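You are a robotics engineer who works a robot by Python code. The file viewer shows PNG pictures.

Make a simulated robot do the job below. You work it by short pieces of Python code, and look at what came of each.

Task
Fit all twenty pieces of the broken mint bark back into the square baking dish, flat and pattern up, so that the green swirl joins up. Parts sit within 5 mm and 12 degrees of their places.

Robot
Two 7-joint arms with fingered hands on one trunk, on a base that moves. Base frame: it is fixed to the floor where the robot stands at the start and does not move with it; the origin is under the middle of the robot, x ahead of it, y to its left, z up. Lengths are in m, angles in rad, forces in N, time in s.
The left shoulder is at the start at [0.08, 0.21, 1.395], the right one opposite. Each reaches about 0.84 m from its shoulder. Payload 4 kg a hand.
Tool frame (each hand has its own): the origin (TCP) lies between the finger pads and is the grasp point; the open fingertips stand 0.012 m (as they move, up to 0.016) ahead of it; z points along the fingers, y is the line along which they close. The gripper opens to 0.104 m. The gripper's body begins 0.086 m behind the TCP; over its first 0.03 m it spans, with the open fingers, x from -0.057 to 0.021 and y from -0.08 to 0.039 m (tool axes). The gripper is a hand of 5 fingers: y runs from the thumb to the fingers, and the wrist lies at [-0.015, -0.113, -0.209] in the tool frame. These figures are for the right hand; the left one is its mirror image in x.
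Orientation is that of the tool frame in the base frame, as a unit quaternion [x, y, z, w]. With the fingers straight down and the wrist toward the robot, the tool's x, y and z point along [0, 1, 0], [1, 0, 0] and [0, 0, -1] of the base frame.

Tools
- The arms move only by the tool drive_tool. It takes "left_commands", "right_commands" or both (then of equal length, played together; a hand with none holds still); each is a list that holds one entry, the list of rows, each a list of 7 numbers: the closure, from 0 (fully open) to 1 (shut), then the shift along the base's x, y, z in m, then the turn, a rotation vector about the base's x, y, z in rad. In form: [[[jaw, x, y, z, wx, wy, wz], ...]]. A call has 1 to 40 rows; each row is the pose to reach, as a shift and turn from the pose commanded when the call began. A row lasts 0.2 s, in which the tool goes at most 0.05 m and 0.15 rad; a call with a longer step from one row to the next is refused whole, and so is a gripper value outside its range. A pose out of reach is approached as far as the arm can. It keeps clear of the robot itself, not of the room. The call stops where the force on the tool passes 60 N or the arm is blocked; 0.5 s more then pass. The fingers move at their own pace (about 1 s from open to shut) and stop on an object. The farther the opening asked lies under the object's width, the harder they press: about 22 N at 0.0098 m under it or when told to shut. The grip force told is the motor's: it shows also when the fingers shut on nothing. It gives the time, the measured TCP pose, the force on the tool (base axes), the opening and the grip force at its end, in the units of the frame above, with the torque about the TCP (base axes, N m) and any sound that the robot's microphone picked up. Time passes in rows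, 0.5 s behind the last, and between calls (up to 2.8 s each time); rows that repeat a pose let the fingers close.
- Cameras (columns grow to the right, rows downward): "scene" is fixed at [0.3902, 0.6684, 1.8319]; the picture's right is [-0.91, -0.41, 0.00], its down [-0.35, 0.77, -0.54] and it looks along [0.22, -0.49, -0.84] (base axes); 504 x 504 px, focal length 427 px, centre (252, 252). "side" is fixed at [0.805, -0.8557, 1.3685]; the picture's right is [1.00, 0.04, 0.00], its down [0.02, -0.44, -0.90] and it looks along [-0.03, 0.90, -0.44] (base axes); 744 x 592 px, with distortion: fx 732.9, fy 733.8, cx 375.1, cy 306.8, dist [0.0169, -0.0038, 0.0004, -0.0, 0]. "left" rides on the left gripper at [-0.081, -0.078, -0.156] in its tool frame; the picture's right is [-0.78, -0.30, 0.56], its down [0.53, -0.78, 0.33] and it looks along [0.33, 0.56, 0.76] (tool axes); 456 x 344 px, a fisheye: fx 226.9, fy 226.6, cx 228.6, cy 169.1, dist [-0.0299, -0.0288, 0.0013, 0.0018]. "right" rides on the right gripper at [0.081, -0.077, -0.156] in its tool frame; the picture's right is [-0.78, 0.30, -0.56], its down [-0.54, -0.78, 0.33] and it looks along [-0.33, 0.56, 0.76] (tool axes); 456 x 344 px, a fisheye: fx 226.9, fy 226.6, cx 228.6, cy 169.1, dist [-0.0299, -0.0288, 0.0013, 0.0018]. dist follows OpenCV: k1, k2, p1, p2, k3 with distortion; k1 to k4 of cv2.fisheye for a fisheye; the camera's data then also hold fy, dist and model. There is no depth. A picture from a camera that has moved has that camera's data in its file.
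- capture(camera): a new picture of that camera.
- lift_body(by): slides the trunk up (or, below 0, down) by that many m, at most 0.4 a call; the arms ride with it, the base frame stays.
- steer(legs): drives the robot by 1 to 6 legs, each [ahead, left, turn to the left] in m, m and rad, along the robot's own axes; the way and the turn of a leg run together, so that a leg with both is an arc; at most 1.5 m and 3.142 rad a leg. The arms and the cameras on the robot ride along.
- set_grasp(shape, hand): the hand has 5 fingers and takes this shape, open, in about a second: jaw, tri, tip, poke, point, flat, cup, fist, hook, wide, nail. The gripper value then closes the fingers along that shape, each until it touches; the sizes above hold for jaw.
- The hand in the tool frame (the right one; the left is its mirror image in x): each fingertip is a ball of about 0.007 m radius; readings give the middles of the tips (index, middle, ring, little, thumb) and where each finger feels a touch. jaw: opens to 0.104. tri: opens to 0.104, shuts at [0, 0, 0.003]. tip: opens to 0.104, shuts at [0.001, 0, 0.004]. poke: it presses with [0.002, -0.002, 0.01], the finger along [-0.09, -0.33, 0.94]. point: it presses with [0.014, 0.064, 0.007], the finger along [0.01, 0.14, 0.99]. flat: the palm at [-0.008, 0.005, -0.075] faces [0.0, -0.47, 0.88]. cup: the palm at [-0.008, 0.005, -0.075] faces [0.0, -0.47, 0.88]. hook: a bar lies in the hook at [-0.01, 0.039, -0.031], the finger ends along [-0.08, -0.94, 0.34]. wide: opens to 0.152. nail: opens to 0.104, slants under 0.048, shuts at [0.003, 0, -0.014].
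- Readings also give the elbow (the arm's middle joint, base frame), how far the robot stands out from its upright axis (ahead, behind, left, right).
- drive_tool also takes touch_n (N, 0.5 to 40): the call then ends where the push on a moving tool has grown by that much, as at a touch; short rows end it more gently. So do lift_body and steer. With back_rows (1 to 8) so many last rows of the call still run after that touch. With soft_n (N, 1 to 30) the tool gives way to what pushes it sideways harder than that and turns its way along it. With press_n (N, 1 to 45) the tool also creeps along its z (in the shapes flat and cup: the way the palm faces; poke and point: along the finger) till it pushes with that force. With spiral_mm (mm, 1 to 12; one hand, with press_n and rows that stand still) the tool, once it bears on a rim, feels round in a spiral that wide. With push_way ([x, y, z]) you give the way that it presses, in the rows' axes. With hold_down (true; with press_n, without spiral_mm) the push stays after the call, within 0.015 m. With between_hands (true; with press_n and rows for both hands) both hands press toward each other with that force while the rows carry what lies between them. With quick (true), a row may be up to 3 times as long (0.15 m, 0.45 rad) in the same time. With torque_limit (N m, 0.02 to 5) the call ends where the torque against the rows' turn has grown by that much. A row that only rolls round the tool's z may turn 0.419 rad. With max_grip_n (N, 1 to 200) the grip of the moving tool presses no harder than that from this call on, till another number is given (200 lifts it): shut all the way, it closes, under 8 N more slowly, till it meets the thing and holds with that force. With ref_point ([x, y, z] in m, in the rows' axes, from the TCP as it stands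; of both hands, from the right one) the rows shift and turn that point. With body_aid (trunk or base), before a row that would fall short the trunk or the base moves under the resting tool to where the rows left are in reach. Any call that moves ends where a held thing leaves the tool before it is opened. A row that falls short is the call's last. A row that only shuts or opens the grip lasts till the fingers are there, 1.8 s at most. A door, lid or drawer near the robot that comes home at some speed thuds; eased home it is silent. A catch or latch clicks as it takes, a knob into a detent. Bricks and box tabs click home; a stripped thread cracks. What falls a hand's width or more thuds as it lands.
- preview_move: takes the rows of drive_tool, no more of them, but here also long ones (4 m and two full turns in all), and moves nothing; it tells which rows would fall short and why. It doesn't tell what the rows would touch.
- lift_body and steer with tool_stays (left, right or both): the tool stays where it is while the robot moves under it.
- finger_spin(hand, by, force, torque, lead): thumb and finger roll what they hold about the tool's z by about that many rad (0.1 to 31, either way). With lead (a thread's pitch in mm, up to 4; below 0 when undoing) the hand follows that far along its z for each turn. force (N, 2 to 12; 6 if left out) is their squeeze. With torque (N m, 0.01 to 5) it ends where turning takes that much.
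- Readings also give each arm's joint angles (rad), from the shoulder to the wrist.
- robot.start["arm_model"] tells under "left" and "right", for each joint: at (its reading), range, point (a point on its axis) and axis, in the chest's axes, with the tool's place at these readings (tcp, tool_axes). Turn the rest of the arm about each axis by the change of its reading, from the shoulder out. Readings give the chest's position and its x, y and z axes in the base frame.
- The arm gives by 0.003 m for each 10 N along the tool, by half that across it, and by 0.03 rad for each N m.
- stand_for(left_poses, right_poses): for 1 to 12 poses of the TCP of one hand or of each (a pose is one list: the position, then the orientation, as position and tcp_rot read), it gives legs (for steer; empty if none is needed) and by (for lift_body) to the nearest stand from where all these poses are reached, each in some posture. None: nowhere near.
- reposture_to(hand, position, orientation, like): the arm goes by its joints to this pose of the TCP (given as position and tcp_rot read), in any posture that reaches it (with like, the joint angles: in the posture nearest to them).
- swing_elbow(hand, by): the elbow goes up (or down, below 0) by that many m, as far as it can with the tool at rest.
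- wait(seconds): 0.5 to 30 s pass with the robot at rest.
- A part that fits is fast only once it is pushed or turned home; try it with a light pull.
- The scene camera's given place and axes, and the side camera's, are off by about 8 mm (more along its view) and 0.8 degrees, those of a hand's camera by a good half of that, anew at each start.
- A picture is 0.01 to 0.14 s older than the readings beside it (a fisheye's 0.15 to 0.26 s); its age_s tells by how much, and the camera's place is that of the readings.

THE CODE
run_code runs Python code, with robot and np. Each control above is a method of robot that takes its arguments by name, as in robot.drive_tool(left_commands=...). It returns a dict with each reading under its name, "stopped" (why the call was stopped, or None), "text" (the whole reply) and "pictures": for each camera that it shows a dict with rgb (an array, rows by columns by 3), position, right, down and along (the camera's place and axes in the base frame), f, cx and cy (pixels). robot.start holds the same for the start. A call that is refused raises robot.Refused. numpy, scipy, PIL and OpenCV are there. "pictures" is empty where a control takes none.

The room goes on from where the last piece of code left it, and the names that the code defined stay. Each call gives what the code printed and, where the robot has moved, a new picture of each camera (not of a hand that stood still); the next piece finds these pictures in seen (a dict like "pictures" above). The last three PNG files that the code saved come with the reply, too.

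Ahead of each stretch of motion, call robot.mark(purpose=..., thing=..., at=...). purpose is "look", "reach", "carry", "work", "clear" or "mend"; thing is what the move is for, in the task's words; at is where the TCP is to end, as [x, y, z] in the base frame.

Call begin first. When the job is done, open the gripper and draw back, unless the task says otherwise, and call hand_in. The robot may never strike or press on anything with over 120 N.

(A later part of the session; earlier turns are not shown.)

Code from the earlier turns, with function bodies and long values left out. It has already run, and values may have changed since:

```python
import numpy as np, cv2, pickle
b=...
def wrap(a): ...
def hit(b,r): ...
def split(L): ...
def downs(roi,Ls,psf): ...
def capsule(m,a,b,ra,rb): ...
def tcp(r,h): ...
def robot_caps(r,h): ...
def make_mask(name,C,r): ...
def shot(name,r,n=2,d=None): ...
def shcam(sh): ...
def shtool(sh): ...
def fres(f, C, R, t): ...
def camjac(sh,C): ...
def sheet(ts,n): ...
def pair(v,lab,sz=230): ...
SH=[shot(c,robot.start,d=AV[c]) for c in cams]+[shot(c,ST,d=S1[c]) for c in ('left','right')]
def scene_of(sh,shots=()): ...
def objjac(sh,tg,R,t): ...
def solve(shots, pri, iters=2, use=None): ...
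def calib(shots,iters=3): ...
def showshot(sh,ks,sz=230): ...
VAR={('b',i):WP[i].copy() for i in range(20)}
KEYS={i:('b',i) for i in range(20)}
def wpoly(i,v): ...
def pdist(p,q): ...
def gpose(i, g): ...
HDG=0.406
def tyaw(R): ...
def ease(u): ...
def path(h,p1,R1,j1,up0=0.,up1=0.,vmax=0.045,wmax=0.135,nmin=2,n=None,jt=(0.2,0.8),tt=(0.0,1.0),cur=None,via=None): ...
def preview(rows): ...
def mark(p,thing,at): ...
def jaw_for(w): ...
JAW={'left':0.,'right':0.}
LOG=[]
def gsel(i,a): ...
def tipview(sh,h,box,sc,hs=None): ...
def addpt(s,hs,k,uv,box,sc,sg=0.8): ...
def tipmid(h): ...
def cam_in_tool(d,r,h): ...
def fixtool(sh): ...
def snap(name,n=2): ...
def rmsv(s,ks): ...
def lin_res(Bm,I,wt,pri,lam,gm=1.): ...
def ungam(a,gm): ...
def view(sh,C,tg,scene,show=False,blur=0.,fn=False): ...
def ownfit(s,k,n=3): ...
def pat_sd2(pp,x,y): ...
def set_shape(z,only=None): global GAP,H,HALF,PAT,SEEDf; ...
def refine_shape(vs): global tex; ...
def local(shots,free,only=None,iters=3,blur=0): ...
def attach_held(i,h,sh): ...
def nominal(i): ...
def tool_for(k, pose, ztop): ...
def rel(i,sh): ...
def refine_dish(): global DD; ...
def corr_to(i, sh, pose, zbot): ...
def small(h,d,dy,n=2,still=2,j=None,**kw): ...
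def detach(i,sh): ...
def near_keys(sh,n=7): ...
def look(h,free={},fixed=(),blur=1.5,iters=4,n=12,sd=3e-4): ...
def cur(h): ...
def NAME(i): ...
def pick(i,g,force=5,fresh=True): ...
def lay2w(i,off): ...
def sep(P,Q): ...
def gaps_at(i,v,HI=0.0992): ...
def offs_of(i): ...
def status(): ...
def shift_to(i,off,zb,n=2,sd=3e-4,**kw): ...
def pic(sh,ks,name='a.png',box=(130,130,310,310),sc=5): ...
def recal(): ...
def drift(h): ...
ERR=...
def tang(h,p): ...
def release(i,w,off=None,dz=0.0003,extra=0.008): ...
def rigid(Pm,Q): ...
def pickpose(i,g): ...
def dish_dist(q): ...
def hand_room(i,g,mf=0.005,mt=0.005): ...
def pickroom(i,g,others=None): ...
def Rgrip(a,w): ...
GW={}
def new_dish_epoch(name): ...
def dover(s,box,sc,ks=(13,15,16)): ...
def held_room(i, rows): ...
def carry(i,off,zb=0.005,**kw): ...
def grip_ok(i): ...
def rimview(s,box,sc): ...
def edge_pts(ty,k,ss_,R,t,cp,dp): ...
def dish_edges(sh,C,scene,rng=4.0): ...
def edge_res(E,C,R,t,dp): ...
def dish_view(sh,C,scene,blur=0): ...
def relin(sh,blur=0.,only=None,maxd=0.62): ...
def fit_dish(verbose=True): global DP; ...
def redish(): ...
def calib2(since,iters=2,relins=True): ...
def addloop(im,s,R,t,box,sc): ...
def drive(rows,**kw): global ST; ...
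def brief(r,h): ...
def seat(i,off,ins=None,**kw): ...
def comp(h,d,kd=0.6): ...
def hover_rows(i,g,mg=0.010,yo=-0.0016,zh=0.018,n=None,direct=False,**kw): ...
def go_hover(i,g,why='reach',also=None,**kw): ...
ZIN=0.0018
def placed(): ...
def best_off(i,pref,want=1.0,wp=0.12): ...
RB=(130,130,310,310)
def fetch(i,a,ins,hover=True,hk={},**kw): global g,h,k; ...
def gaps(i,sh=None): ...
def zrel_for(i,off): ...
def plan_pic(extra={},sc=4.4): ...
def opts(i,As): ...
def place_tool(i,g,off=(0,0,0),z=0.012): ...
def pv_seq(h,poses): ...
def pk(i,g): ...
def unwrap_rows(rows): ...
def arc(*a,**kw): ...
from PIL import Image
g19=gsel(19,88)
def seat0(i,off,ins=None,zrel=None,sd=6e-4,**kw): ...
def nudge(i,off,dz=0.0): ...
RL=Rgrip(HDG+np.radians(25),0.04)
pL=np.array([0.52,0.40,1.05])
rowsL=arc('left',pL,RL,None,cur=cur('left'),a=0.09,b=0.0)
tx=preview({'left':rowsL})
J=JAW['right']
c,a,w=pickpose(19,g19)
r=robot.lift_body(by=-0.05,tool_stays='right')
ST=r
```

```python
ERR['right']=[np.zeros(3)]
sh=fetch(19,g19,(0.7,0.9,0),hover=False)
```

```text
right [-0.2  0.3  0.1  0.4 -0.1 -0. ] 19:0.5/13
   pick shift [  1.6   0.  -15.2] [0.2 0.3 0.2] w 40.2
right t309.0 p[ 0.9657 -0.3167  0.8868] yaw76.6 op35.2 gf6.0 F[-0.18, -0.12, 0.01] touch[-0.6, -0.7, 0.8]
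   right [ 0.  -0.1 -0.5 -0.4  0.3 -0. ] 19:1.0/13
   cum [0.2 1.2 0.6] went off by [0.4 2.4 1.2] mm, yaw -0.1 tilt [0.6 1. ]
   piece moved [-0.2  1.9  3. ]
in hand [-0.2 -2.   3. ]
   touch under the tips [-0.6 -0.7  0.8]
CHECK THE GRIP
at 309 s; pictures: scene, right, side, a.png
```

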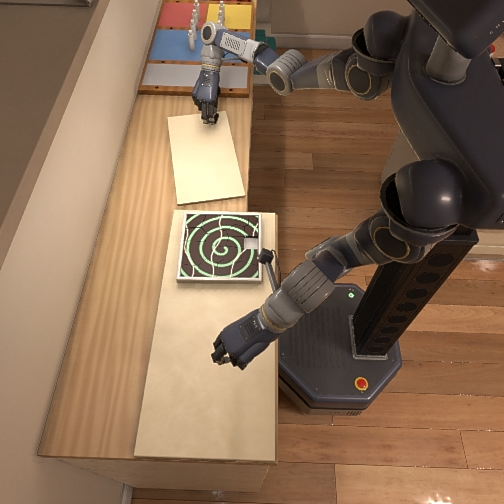

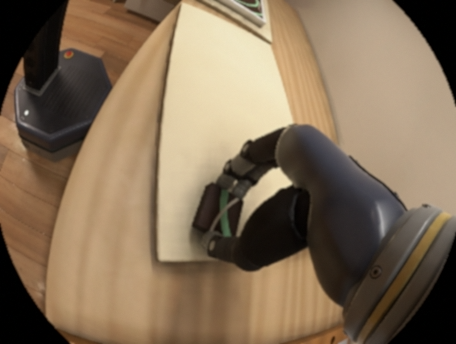

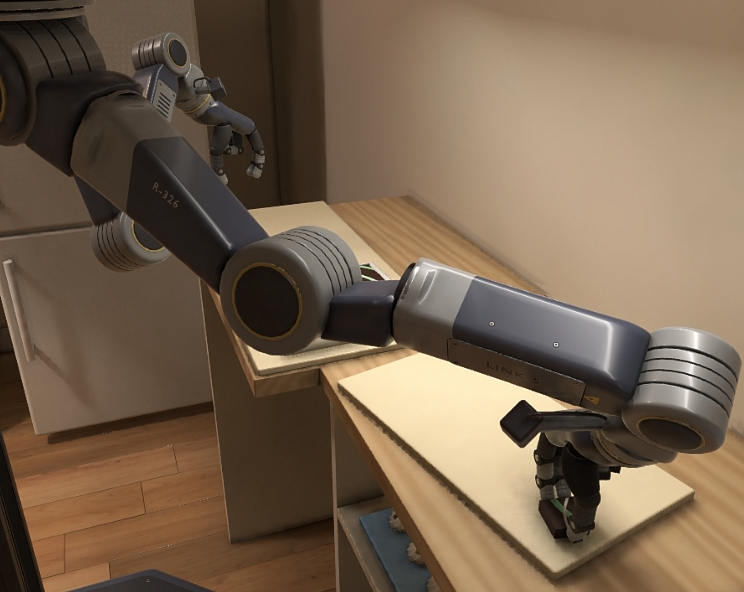

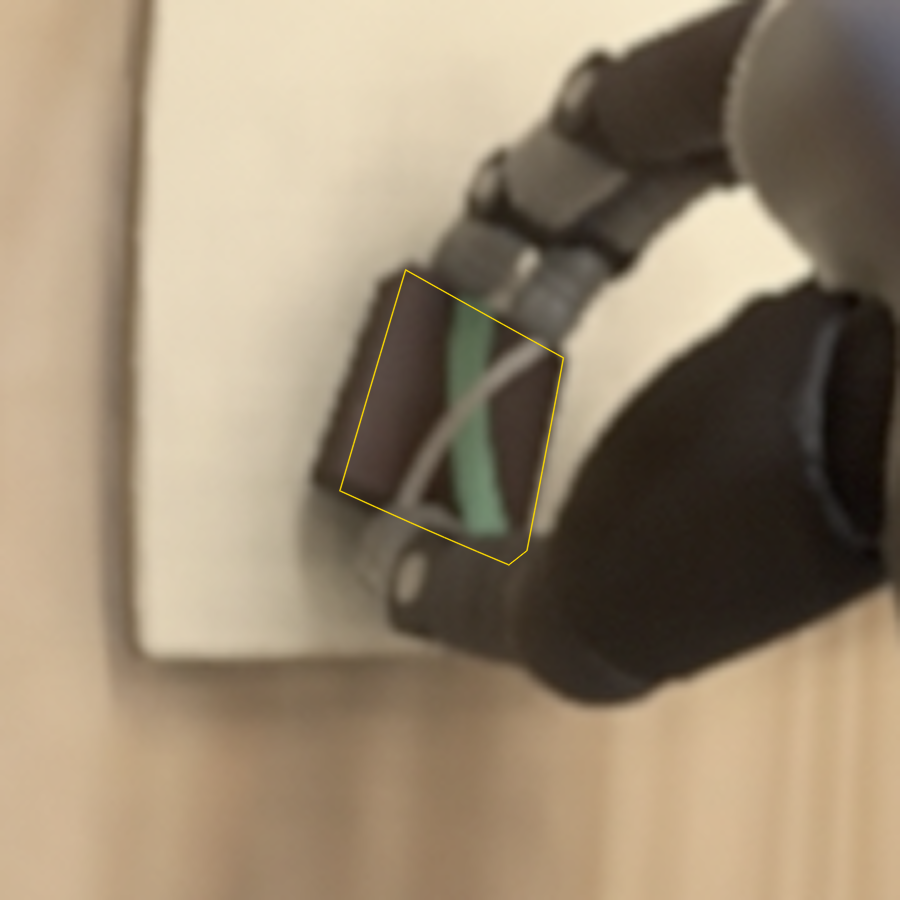

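```python
E=[]
for n_ in range(3):
    r=robot.wait(seconds=0.5); t=r['right_touch']; E.append([(t[q][2]-r['right_fingertips'][q][2])*1e3 for q in (0,1,4)])
ST=r
print(np.round(E,1),np.mean(E,0).round(2)); print(r['right_fingertips'],r['right_touch'],r['right_opening'])
# the same offsets at earlier grips of the right hand
for l in LOG:
    rr=l[2]
    if l[1].get('max_grip_n') and 'right' in l[0] and rr.get('right_touch') and all(rr['right_touch'][q] for q in (0,1,4)):
        print(rr['t'],np.round([(rr['right_touch'][q][2]-rr['right_fingertips'][q][2])*1e3 for q in (0,1,4)],1),rr['right_position'][2])
```

```text
[[-1.3 -1.4  1. ]
 [-0.5 -1.4  1.2]
 [ 0.  -0.3  0.4]] [-0.6  -1.03  0.87]
[[0.0093, 0.0242, 0.0042], [-0.0076, 0.0252, 0.0042], [-0.0254, -0.0041, -0.0658], [-0.0374, -0.0061, -0.0715], [0.001, -0.027, 0.0022]] [[0.0084, 0.0194, 0.0042], [-0.0088, 0.0192, 0.0039], None, None, [0.0005, -0.0205, 0.0026]] 0.0352
11.8 [0.6 0.6 0.2] 0.8841
26.9 [-0.4  0.5  1.3] 0.8889
41.0 [-0.7  0.1  1.4] 0.8872
55.0 [ 0.  -0.1  3.3] 0.8885
62.5 [0.  0.  0.2] 0.8855
69.9 [ 0.1 -0.2  0.4] 0.8882
137.1 [-0.7 -0.7 -1.5] 0.8834
181.9 [ 0.8 -0.5 -0.8] 0.887
195.0 [-0.2 -1.4 -0.7] 0.8864
309.0 [-0.6 -0.7  0.8] 0.8868
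at 310 s; pictures: scene, side
```

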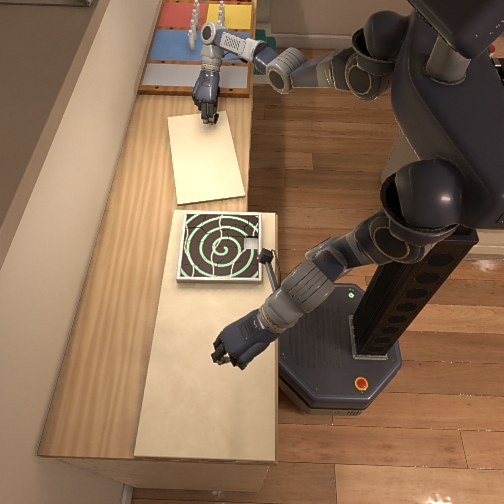

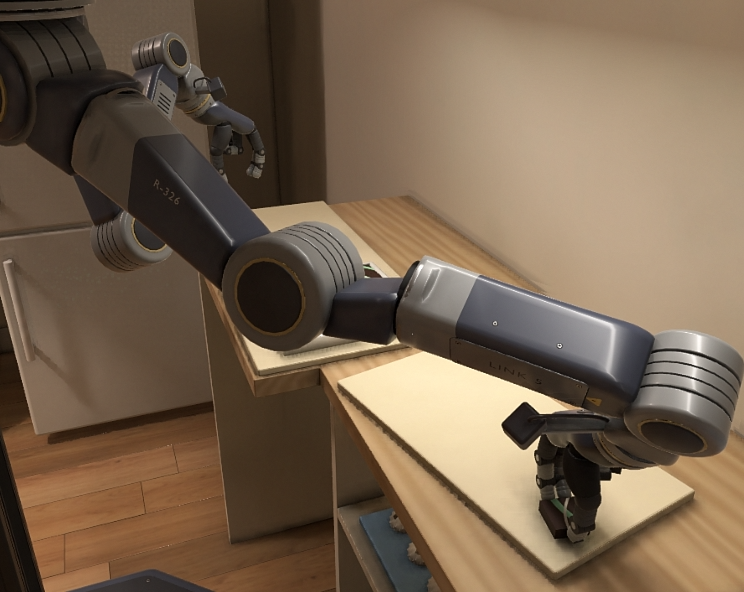

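```python
sh=carry(19,(0.7,0.9,0),zb=0.004)
if sh is not None: pic(sh,placed(),box=RB); status()
```

```text
rows 17 room on the way 8.9 mm
right t315.4 p[0.6375 0.0892 0.913 ] yaw85.9 op34.6 gf5.8 F[0.19, -0.03, -0.13] touch[1.0, 0.1, -0.6]
   right [ 0.7  0.9 -0.5 -1.  -0.5 -1.3] D:1.0/8 0:1.3/6 4:1.3/8 7:0.3/6 8:1.6/5 10:1.0/6 11:0.9/7 17:1.1/5 19:0.9/6
   cum [1.1 0.4 0.1] went off by [ 1.4 -0.7 -0.4] mm, yaw 0.2 tilt [0.3 1. ]
piece 19 off (2.3, 1.4) mm, -3.1 deg; bottom 3.9 mm over the rim; tilt [ 0.6 -0.3] in hand [-0.3 -0.8  2.7]
   gaps {0: -0.2, 4: 2.3, 8: 2.6, 9: -0.4, 12: 2.5, 'near': 2.6}
0(1.8,0.9,-0.0)  1(0.7,0.4,-0.3)  2(0.7,1.2,0.3)  3(0.2,0.6,1.0)  4(0.8,0.2,-1.8)  5(0.0,1.2,0.5)  6(0.3,-1.7,0.3)  7(1.5,-0.7,-0.4)  8(2.3,-0.4,-0.3)  9(1.5,-0.0,-0.1)  10(2.3,-1.3,-0.3)  11(0.6,0.6,-1.0)  12(1.5,0.8,1.2)  13(-0.6,0.3,0.6)  14(1.3,1.0,1.3)  15(0.1,0.9,-0.5)  16(0.3,1.9,0.1)  17(0.9,1.7,0.8)  18(0.9,1.5,-0.9)
at 315 s; pictures: scene, right, side, a.png
```

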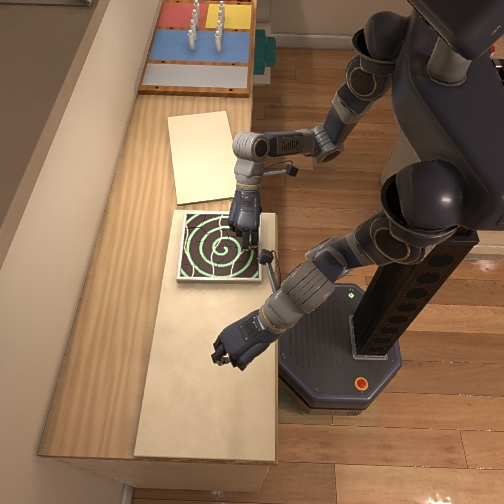

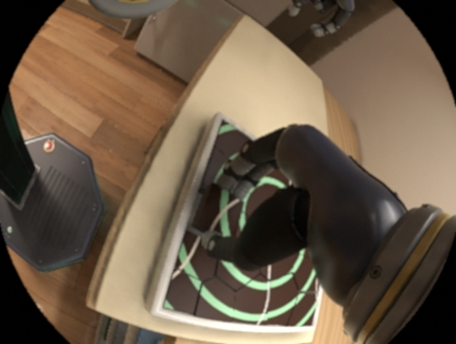

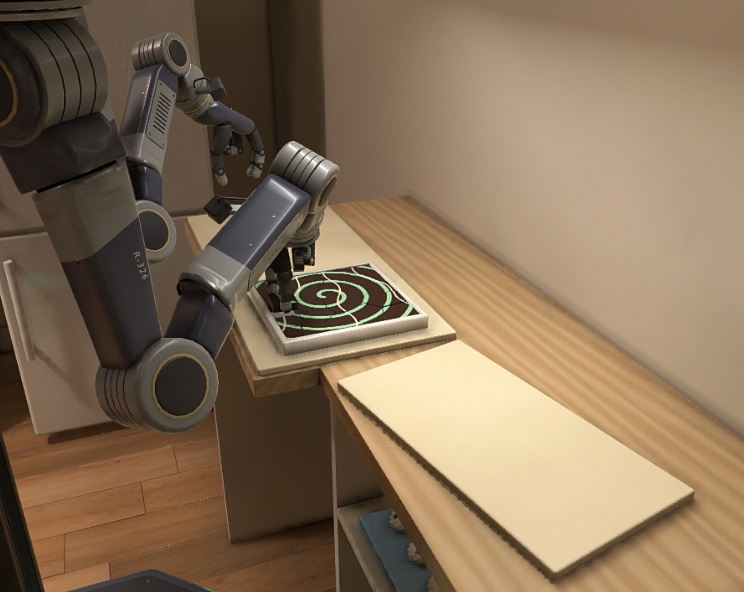

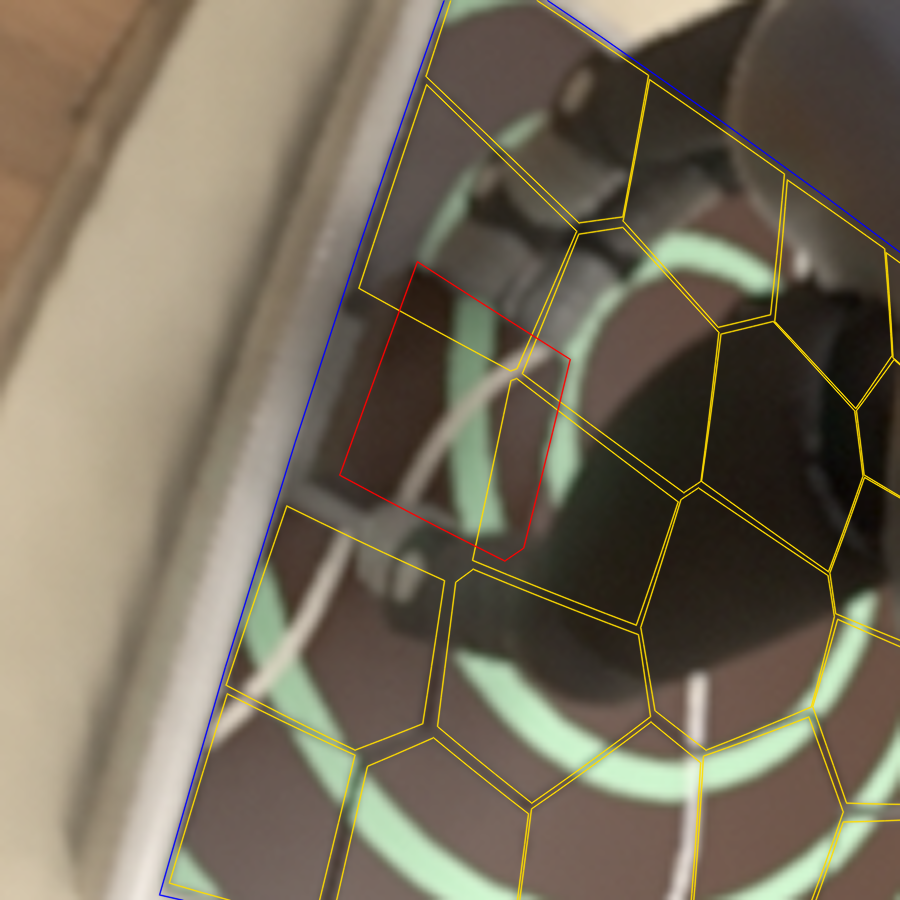

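```python
k=KEYS[19]; print(k,(VAR[k]*1e3).round(1))
shs=[s for s in SH if s['name']=='right'][-2:]
print([ (s.get('li'),type(s['d']),list(s['d'].keys()) if isinstance(s['d'],dict) else None) for s in shs])
tiles=[showshot(s,[19],sz=440)[0] for s in shs]
Image.fromarray(np.vstack([t[:, :880] if t.shape[1]>=880 else np.pad(t,((0,0),(0,880-t.shape[1]),(0,0))) for t in tiles]).astype(np.uint8)).save('b.png')
```

```text
('h', 19, 'right') [-0.3 -0.8  2.7 -5.5  6.7 57.3]
[(108, <class 'dict'>, ['position', 'right', 'down', 'along', 'f', 'cx', 'cy', 'fy', 'dist', 'model', 'age_s', 'rgb', 'name']), (109, <class 'dict'>, ['position', 'right', 'down', 'along', 'f', 'cx', 'cy', 'fy', 'dist', 'model', 'age_s', 'rgb', 'name'])]
at 315 s; pictures: b.png
```

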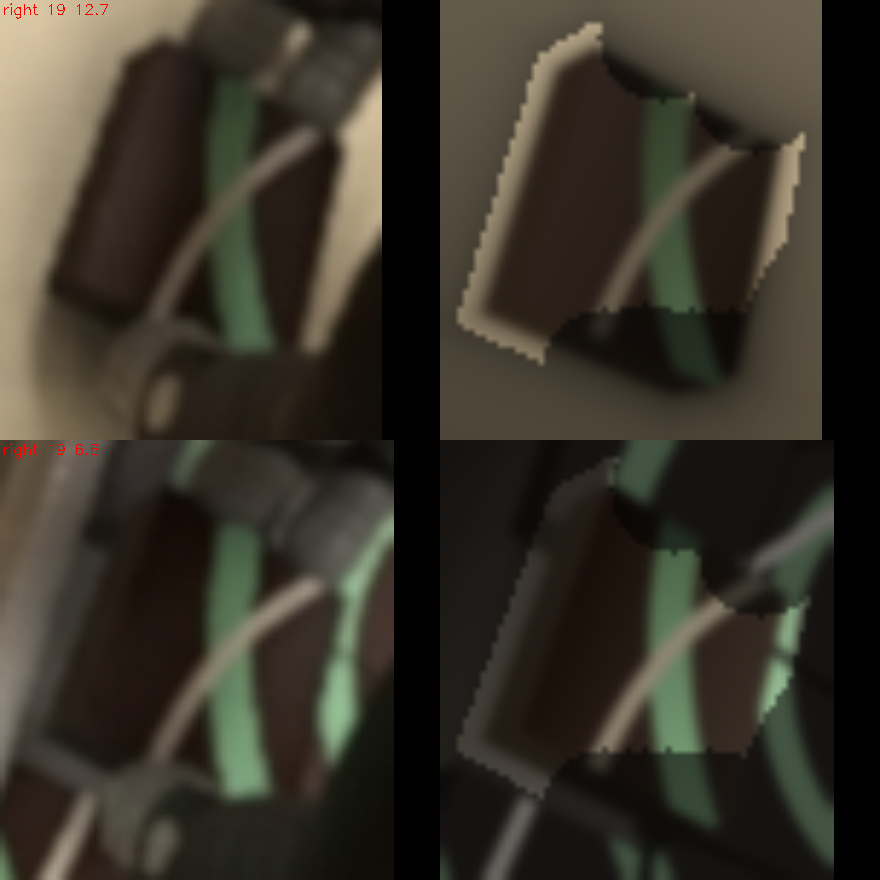

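```python
o=best_off(19,(0.7,0.7),want=2.0,wp=0.01)
sh=seat0(19,o,ins=tuple(o),zrel=0.0142); pic(sh,placed(),box=RB)
```

```text
aim [ 0.7  0.8 -0. ] {0: 1.4, 4: 1.4, 8: 3.3, 9: 2.1, 12: 4.3, 'near': 2.0}
right t316.8 p[0.6361 0.0876 0.9077] yaw88.8 op34.2 gf5.5 F[-0.14, 0.01, 0.16] touch[0.4, 0.3, 1.4]
   mean F [-0.14, 0.01, 0.16]
   right [-0.1 -0.4 -0.1  0.7 -0.2 -0.3] D:0.7/8 4:0.9/9 7:0.4/7 8:1.4/5 10:0.8/6 11:1.0/7 14:0.6/8 17:1.2/6 19:0.5/8
   cum [-0.2  0.2 -0.1] went off by [-1.3 -0.1 -0.2] mm, yaw -0.3 tilt [0.2 1. ]
piece 19 off (0.0, 1.9) mm, -0.4 deg; bottom -0.7 mm over the rim; tilt [ 0.7 -0.3] | tool over rim (read) 14.0 (cam) 13.6 in hand [-0.9 -0.5  2.5]
   gaps {0: 0.1, 4: 2.2, 8: 4.1, 9: 2.7, 12: 4.9, 'near': 1.2}
0(1.8,0.9,-0.0)  1(0.7,0.4,-0.3)  2(0.7,1.2,0.3)  3(0.2,0.6,1.0)  4(0.7,0.5,-2.1)  5(0.0,1.2,0.5)  6(0.3,-1.7,0.3)  7(1.1,-0.6,-0.2)  8(1.9,0.0,-0.9)  9(1.5,-0.0,-0.1)  10(1.9,-1.0,-0.6)  11(0.5,0.7,-0.6)  12(1.5,0.8,1.2)  13(-0.6,0.3,0.6)  14(1.2,0.1,1.7)  15(0.1,0.9,-0.5)  16(0.3,1.9,0.1)  17(0.8,1.4,-1.0)  18(0.9,1.5,-0.9)
at 317 s; pictures: scene, right, side, a.png
```

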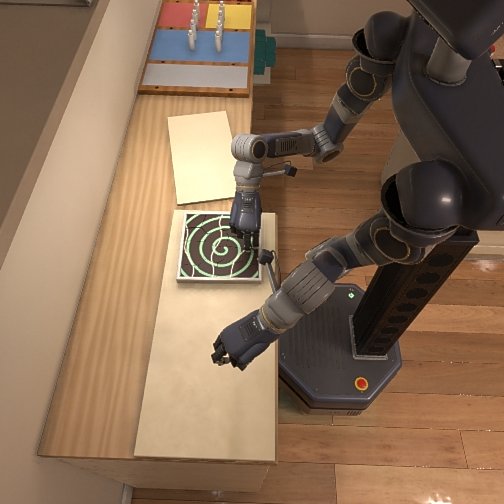

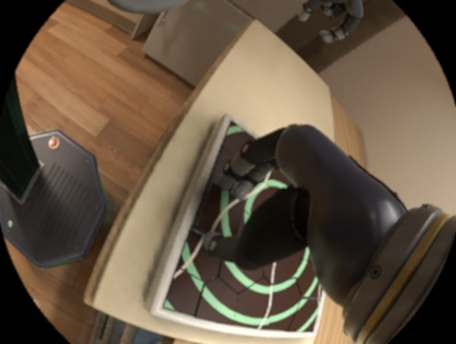

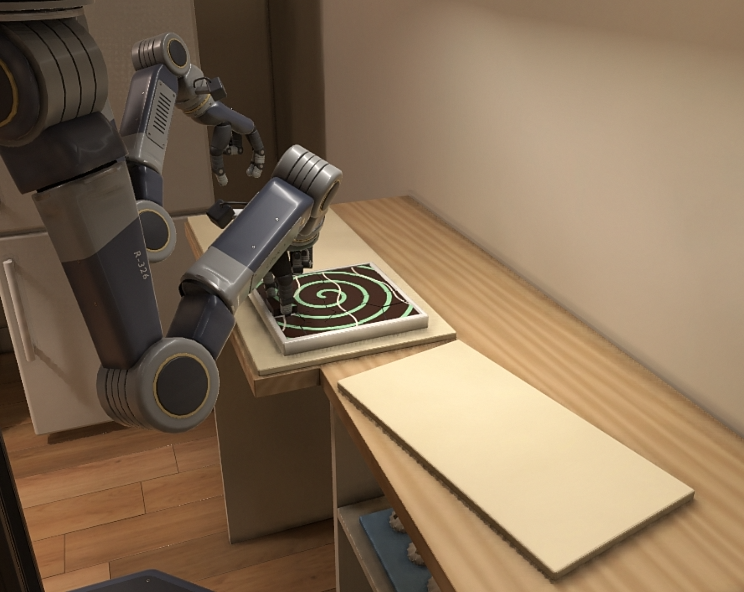

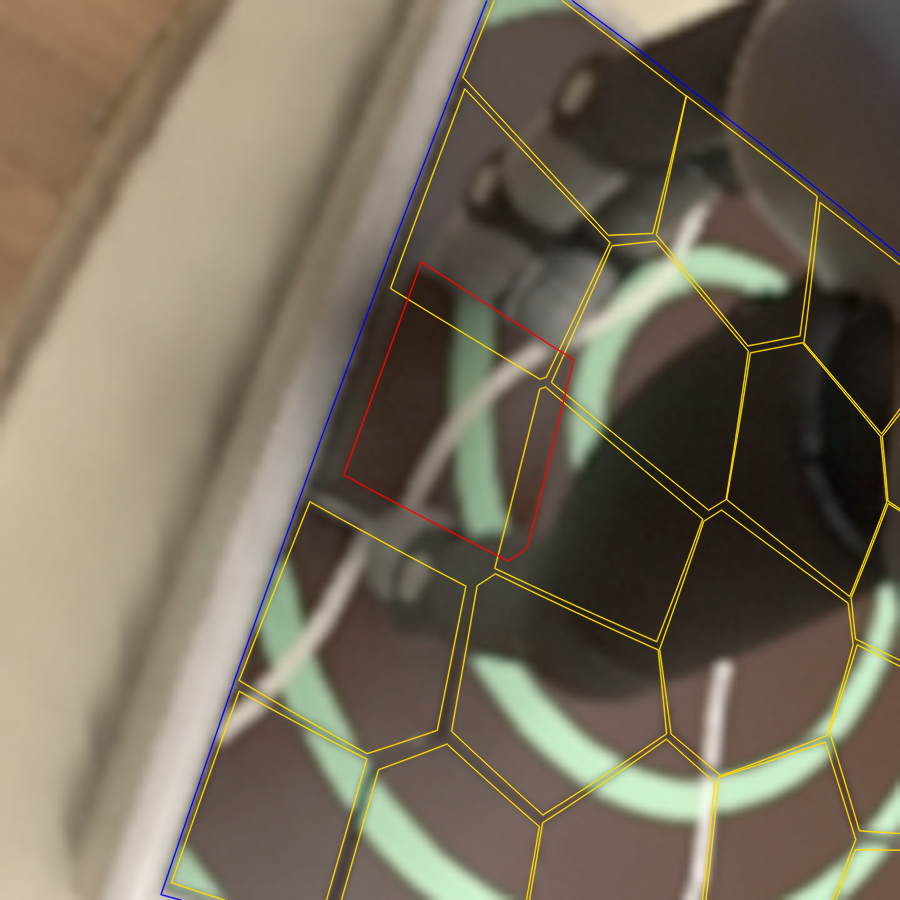

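```python
o=best_off(19,(0.7,0.7),want=2.0,wp=0.01)
sh=seat0(19,o,ins=tuple(o),zrel=0.0104); pic(sh,placed(),box=RB)
```

```text
aim [ 0.7  1.  -0.1] {0: 1.2, 4: 1.2, 8: 2.8, 9: 2.0, 12: 4.2, 'near': 2.0}
right t318.1 p[0.6374 0.0882 0.9056] yaw89.2 op34.6 gf5.7 F[-0.04, 0.1, -0.06] touch[0.0, -0.4, 1.2]
   mean F [-0.04, 0.1, -0.06]
   right [ 0.7  1.9 -0.   0.5  0.3  0.7] D:0.4/8 4:1.2/12 7:0.3/7 8:1.3/5 10:1.1/7 11:1.3/11 14:0.4/9 17:1.1/6 19:0.3/9
   cum [-0.8  0.2  0.8] went off by [-0.8 -0.   1.1] mm, yaw 0.1 tilt [0. 1.]
piece 19 off (0.2, 0.3) mm, -0.2 deg; bottom -3.1 mm over the rim; tilt [ 0.9 -0.3] | tool over rim (read) 11.9 (cam) 11.3 in hand [-0.7 -0.6  2.5]
   gaps {0: 1.8, 4: 0.3, 8: 3.0, 9: 2.7, 12: 4.9, 'near': 1.3}
0(1.8,0.9,-0.0)  1(0.7,0.4,-0.3)  2(0.7,1.2,0.3)  3(0.2,0.6,1.0)  4(0.6,0.5,-2.9)  5(0.0,1.2,0.5)  6(0.3,-1.7,0.3)  7(1.0,-0.7,-0.4)  8(1.8,-0.2,-1.0)  9(1.5,-0.0,-0.1)  10(1.7,-1.2,-0.7)  11(0.3,0.6,-0.4)  12(1.5,0.8,1.2)  13(-0.6,0.3,0.6)  14(0.8,0.4,2.0)  15(0.1,0.9,-0.5)  16(0.3,1.9,0.1)  17(0.2,1.2,-1.3)  18(0.9,1.5,-0.9)
at 318 s; pictures: scene, side, a.png
```

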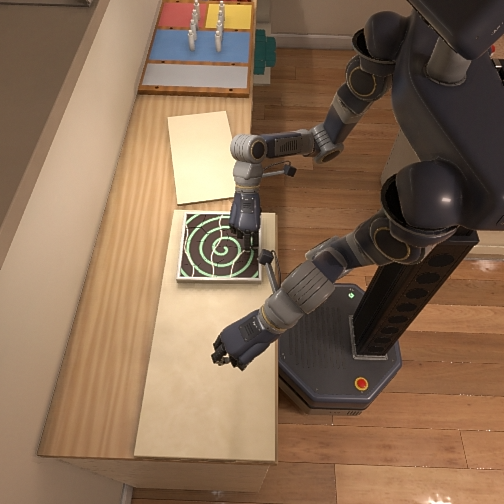

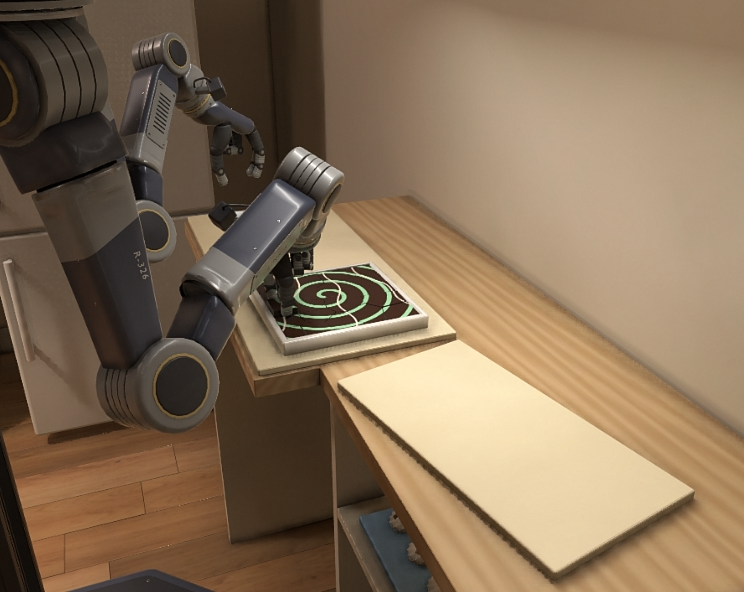

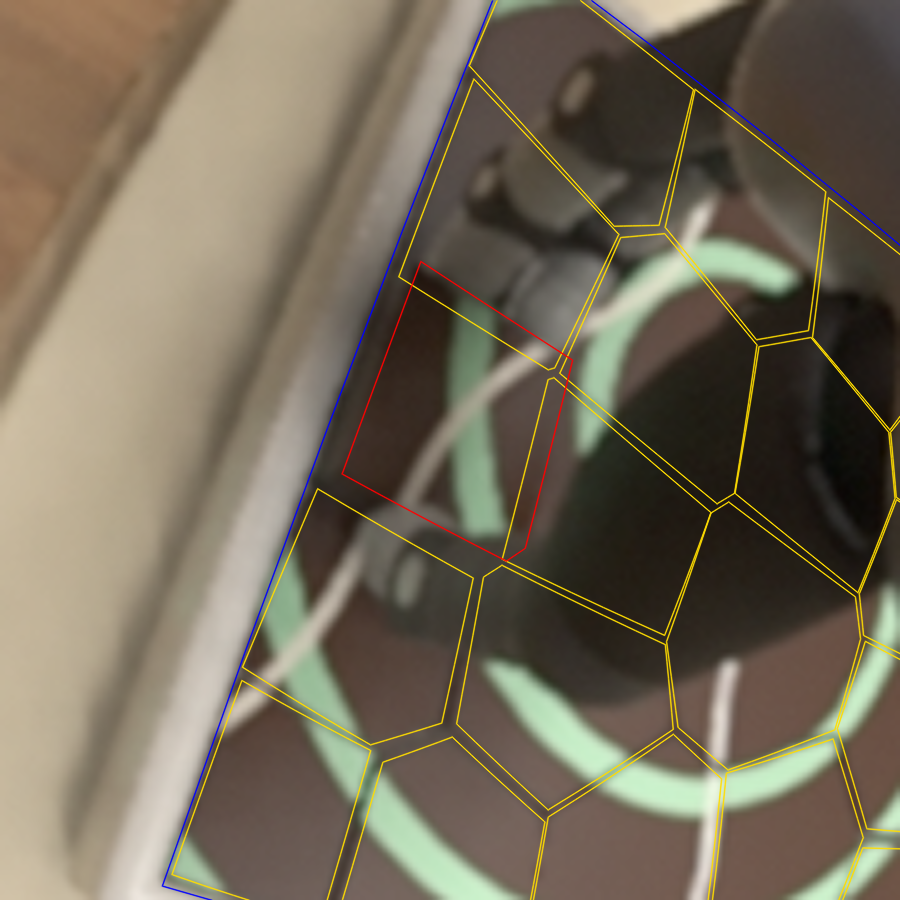

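```python
sh=release(19,GW[19],off=(0.5,0.8,-0.2),dz=-0.001); pic(sh,placed(),box=RB)
```

```text
right t320.3 p[0.6376 0.0878 0.9043] yaw89.2 op48.5 gf0.0 F[-0.11, -0.12, 1.27] touchNone
   right [ 0.3  1.2 -0.   0.2  1.2  0.7] D:0.6/8 0:0.2/8 4:1.9/11 7:0.4/7 8:1.3/4 10:0.7/5 11:1.1/9 12:1.0/9 14:0.3/9 17:0.8/5 19:0.5/9
   cum [-0.4  0.1  0.5] went off by [ 0.3 -0.  -0.3] mm, yaw -0.0 tilt [-0.1  0.9]
   settled by (tool x,y) [1.  0.7] 0.4 deg
0(1.5,1.1,0.2)  1(0.7,0.4,-0.3)  2(0.7,1.2,0.3)  3(0.2,0.6,1.0)  4(0.4,-0.2,-2.4)  5(0.0,1.2,0.5)  6(0.3,-1.7,0.3)  7(0.7,-0.7,-0.5)  8(1.6,-0.3,-0.6)  9(1.5,-0.0,-0.1)  10(1.4,-1.1,-0.6)  11(0.3,0.6,-0.3)  12(1.1,1.0,-0.3)  13(-0.6,0.3,0.6)  14(0.7,0.7,1.9)  15(0.1,0.9,-0.5)  16(0.3,1.9,0.1)  17(0.2,1.1,-0.9)  18(0.9,1.5,-0.9)  19(-0.7,2.2,0.1)
   gaps {0: 0.1, 4: 2.9, 8: 4.6, 9: 3.4, 12: 4.9, 'near': 0.6}
at 320 s; pictures: scene, right, side, a.png
```

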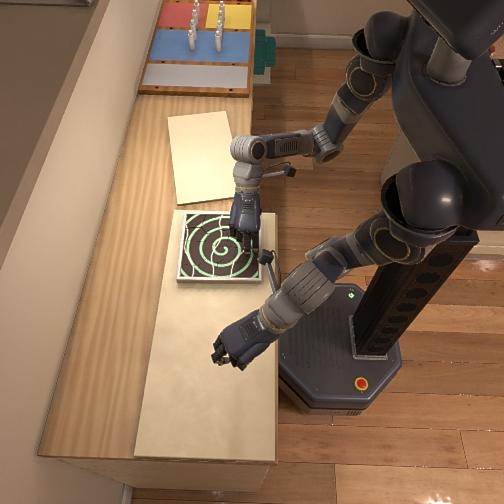

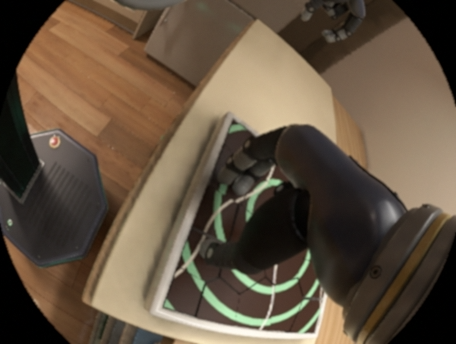

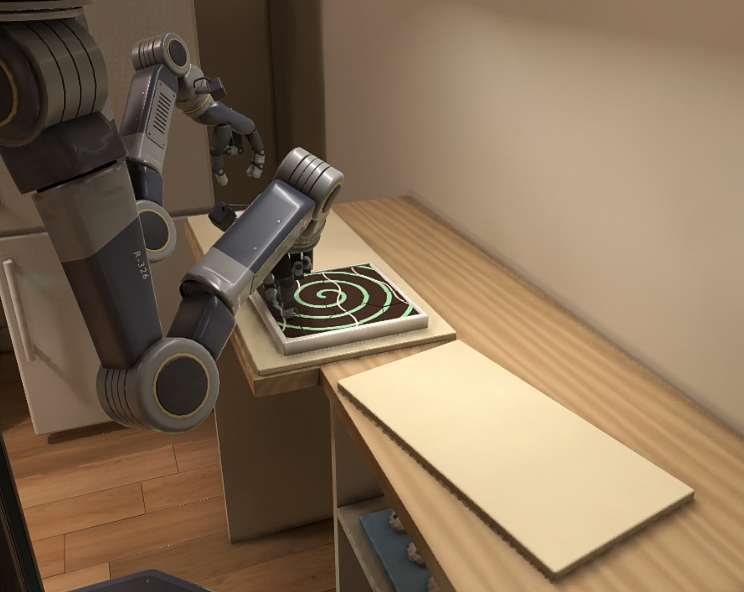

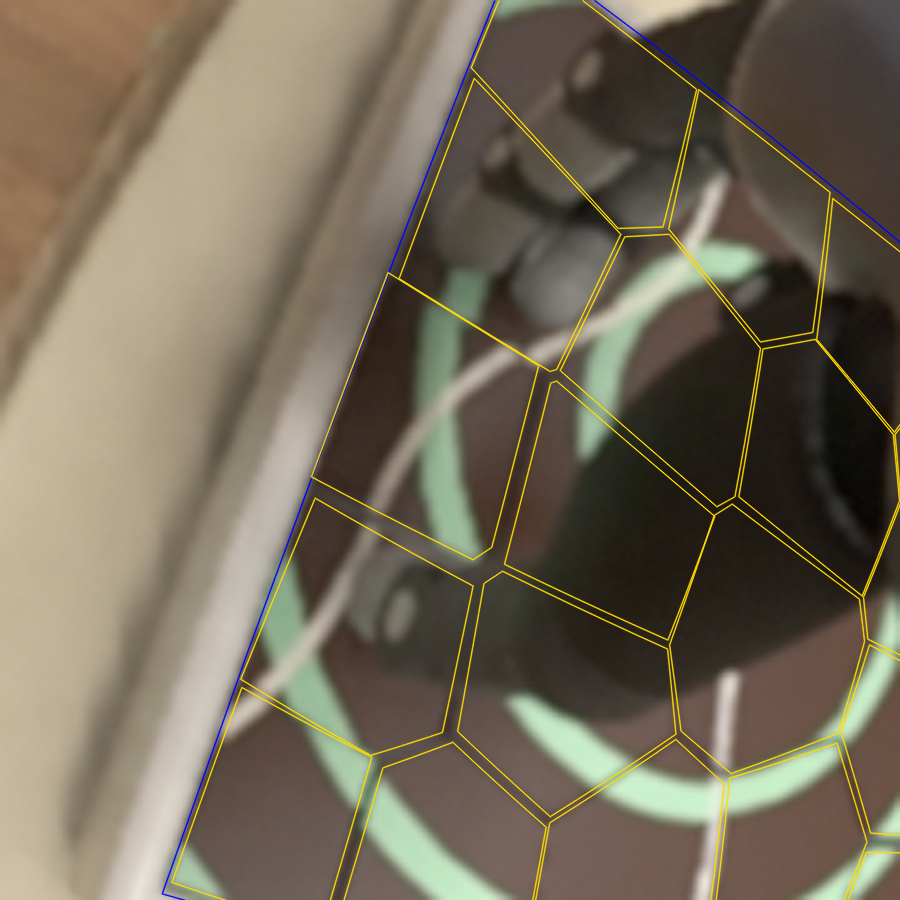

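```python
pR=np.array([0.60,-0.13,1.02]); RR=Rgrip(HDG+np.radians(55),0.04)
rowsR=arc('right',pR,RR,0.0,cur=cur('right'),a=0.09,b=0.0,jt=(0.35,0.95)); n=len(rowsR)
jl=JAW['left']; rowsL=[[float(jl*(1-np.clip(((q+1)/n-0.35)/0.6,0,1))),0,0,0,0,0,0] for q in range(n)]
tx=preview({'right':rowsR,'left':rowsL}); print(n,tx[:200]); print(np.round(rowsR,3)[:4])
if tx.startswith('every row'):
    mark('clear','mint bark piece 20',pR); r=drive({'right':rowsR,'left':rowsL})
```

```text
10 right hand would fall short: row 8, 9, 10 (row 8: the arm would meet the robot's body; short by 0.011 m and 0.035 rad; the last pose is in reach with the trunk moved by 0.05 m; with body_aid the robot
[[ 0.537 -0.    -0.     0.009  0.     0.    -0.   ]
 [ 0.537 -0.    -0.001  0.03   0.     0.    -0.002]
 [ 0.537 -0.001 -0.008  0.054  0.     0.    -0.021]
 [ 0.492 -0.005 -0.03   0.076  0.001  0.    -0.082]]
at 320 s; pictures: scene, side
```

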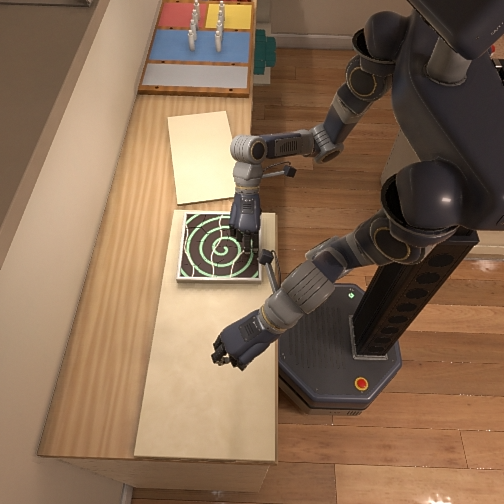

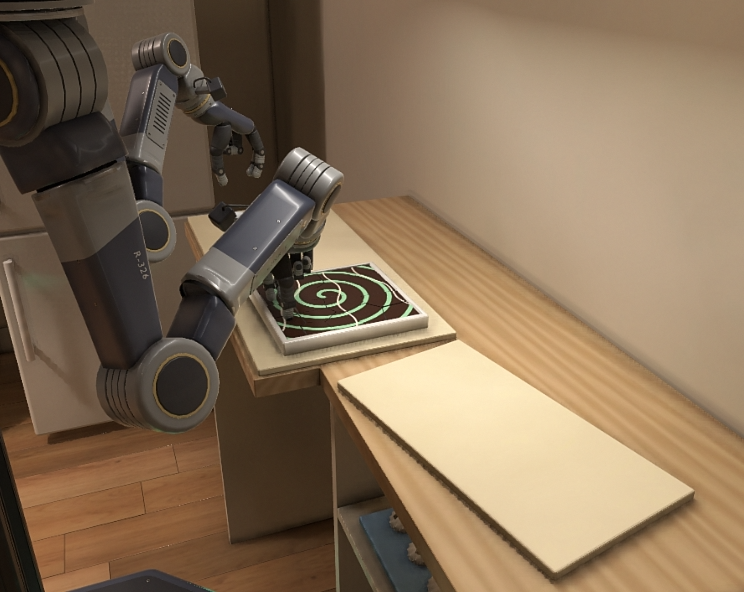

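```python
for pR,yw in (([0.72,-0.10,1.02],65),([0.74,-0.12,1.02],60),([0.78,-0.14,1.02],60)):
    pR=np.array(pR); RR=Rgrip(HDG+np.radians(yw),0.04)
    rowsR=arc('right',pR,RR,0.0,cur=cur('right'),a=0.09,b=0.0,jt=(0.35,0.95)); n=len(rowsR)
    jl=JAW['left']; rowsL=[[float(jl*(1-np.clip(((q+1)/n-0.35)/0.6,0,1))),0,0,0,0,0,0] for q in range(n)]
    tx=preview({'right':rowsR,'left':rowsL}); print(pR,n,tx[:120])
    if tx.startswith('every row'):
        mark('clear','mint bark piece 20',pR); r=drive({'right':rowsR,'left':rowsL}); break
```

```text
[ 0.72 -0.1   1.02] 9 every row is in reach
left fingertips at the last pose, as now bent (base frame): [[0.548, 0.419, 0.998], [0.535, 0.43, 
right t323.2 p[ 0.7208 -0.0997  1.0195] yaw65.1 op98.6 gf0.0 F[0.08, 0.1, 0.21] touchNone
left t323.2 p[0.5198 0.4028 1.0008] yaw25.0 op101.3 gf0.1 F[0.29, 0.1, 0.23] touchNone
at 323 s; pictures: scene, right, left, side
```

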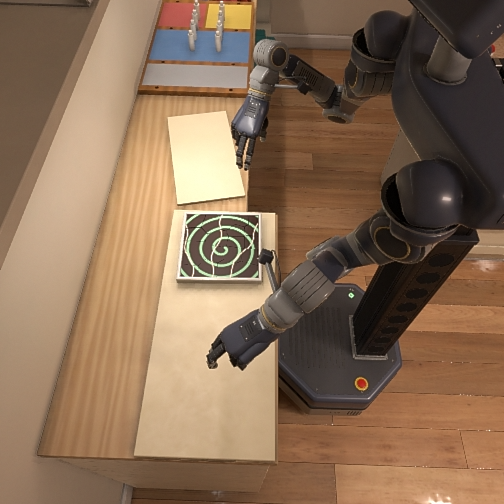

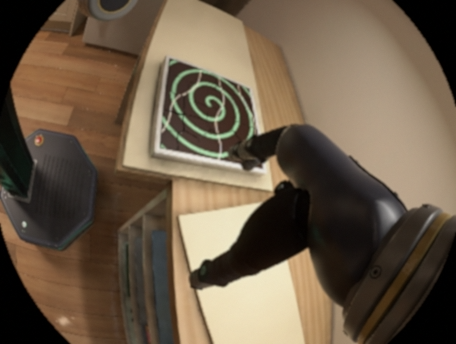

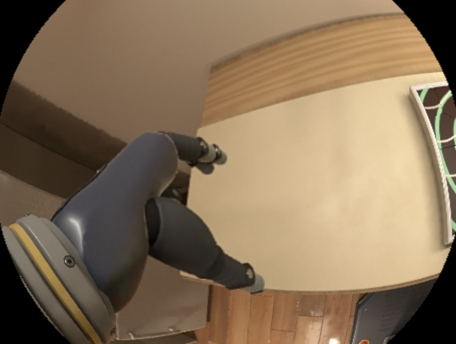

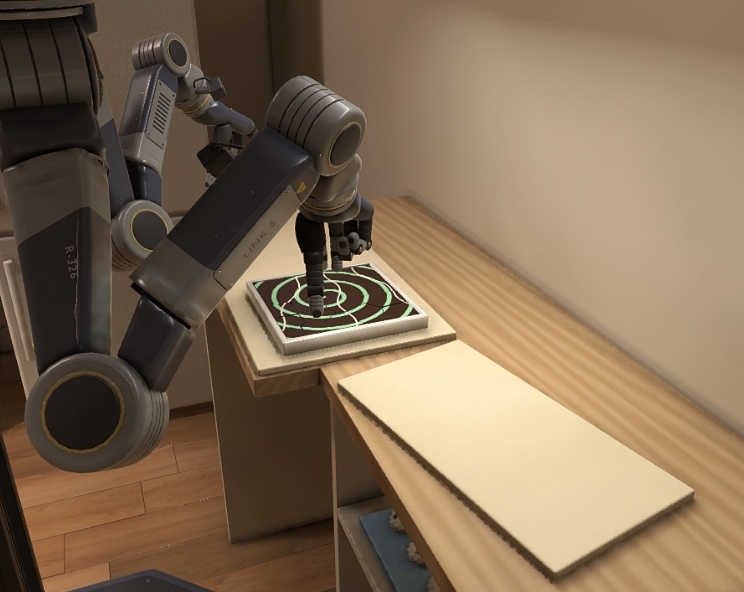

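```python
ss,sg=look('right',{},fixed=('scene','side'),n=21,sd=1e-3,iters=6,blur=1.0)
status()
O={i:np.array(offs_of(i),float) for i in range(20)}
print('largest offset %.1f mm, largest turn %.1f deg'%(max(np.hypot(*o[:2]) for o in O.values()),max(abs(o[2]) for o in O.values())))
print({i:np.round(o,1).tolist() for i,o in O.items()})
sd_=[s for s in ss if s['name']=='side'][0]; sc_=[s for s in ss if s['name']=='scene'][0]
pic(sd_,placed(),name='a.png',box=(235,245,435,365),sc=5)
a=Image.fromarray(sd_['d']['rgb'][245:365,235:435]).resize((1000,600),Image.BICUBIC); b=Image.fromarray(sc_['d']['rgb'][200:295,170:270]).resize((700,665),Image.BICUBIC)
a.save('b.png'); b.save('c.png')
```

```text
right [ 1.4 -1.  -0.5 -0.4 -1.5 -2.1] D:1.4/8 1:0.9/7 4:0.6/9 7:0.4/8 8:0.5/5 9:1.1/7 10:1.3/8 11:1.3/9 19:0.6/7
   scene [0. 0. 0. 0. 0. 0.] D:2.7/8 0:0.4/15 1:0.2/15 2:0.2/12 3:0.4/13 4:0.3/21 5:0.2/11 6:0.1/15 7:0.5/19 8:0.4/17 9:0.4/17 10:0.6/15 11:0.3/15 12:0.4/13 13:0.1/11 14:0.4/13 15:0.1/8 16:0.2/9 17:0.3/9 19:0.4/19 18:0.3/14
   side [0. 0. 0. 0. 0. 0.] D:1.4/8 1:1.0/28 2:0.2/13 3:0.7/14 4:0.6/20 6:0.8/35 7:0.9/35 9:0.6/15 10:0.4/39 11:0.8/32 12:0.7/16 13:0.2/11 14:0.5/17 15:0.2/9 16:0.2/9 19:0.5/14 18:0.3/12
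   cum [-0.3  0.2 -1.2] went off by [-0.   0.1 -1.9] mm, yaw 0.0 tilt [0.7 1.1]
0(1.4,1.3,1.2)  1(0.3,0.6,-0.7)  2(0.7,1.4,0.3)  3(0.3,1.0,0.8)  4(0.0,0.5,-2.7)  5(-0.3,1.2,0.9)  6(-0.1,-1.0,0.0)  7(0.7,-0.3,-0.3)  8(1.3,0.2,0.5)  9(0.9,0.5,-0.5)  10(1.2,-0.6,-0.0)  11(0.6,0.5,-1.2)  12(1.2,1.2,0.4)  13(-0.6,0.4,0.6)  14(1.1,1.4,1.5)  15(0.1,1.1,-0.8)  16(0.3,2.2,-0.9)  17(0.3,1.0,0.4)  18(0.8,2.3,-1.1)  19(-0.9,2.3,1.4)
largest offset 2.4 mm, largest turn 2.7 deg
{0: [1.4, 1.3, 1.2], 1: [0.3, 0.6, -0.7], 2: [0.7, 1.4, 0.3], 3: [0.3, 1.0, 0.8], 4: [0.0, 0.5, -2.7], 5: [-0.3, 1.2, 0.9], 6: [-0.1, -1.0, 0.0], 7: [0.7, -0.3, -0.3], 8: [1.3, 0.2, 0.5], 9: [0.9, 0.5, -0.5], 10: [1.2, -0.6, -0.0], 11: [0.6, 0.5, -1.2], 12: [1.2, 1.2, 0.4], 13: [-0.6, 0.4, 0.6], 14: [1.1, 1.4, 1.5], 15: [0.1, 1.1, -0.8], 16: [0.3, 2.2, -0.9], 17: [0.3, 1.0, 0.4], 18: [0.8, 2.3, -1.1], 19: [-0.9, 2.3, 1.4]}
Traceback (most recent call last):
  File "code151", line 8, in <module>
    a=Image.fromarray(sd_['d']['rgb'][245:365,235:435]).resize((1000,600),Image.BICUBIC); b=Image.fromarray(sc_['d']['rgb'][200:295,170:270]).resize((700,665),Image.BICUBIC)
      ~~~~~~~~~~~~~~~^^^^^^^^^^^^^^^^^^^^^^^^^^^^^^^^^^
TypeError: Cannot handle this data type: (1, 1, 3), <f4
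at 323 s; pictures: a.png
```

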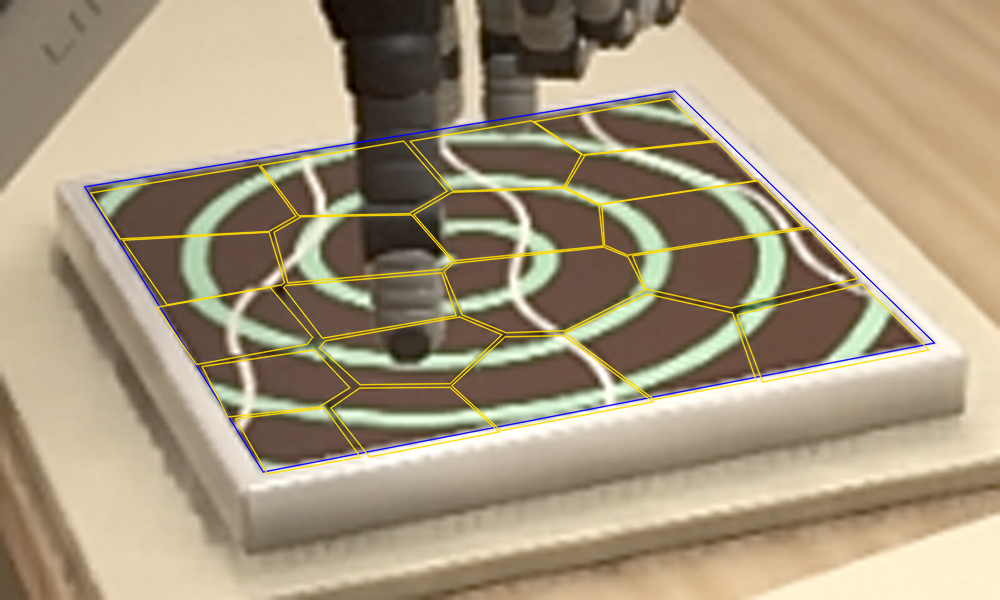

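```python
def raw(c):
    r=robot.capture(camera=c); return np.asarray(r['pictures'][c]['rgb']).astype(np.uint8)
Image.fromarray(raw('side')[245:365,235:435]).resize((1000,600),Image.BICUBIC).save('a.png')
Image.fromarray(raw('scene')[200:295,170:270]).resize((700,665),Image.BICUBIC).save('b.png')
Image.fromarray(raw('right')[45:185,140:280]).resize((840,840),Image.BICUBIC).save('c.png')
```

```text
at 323 s; pictures: a.png, b.png, c.png
```

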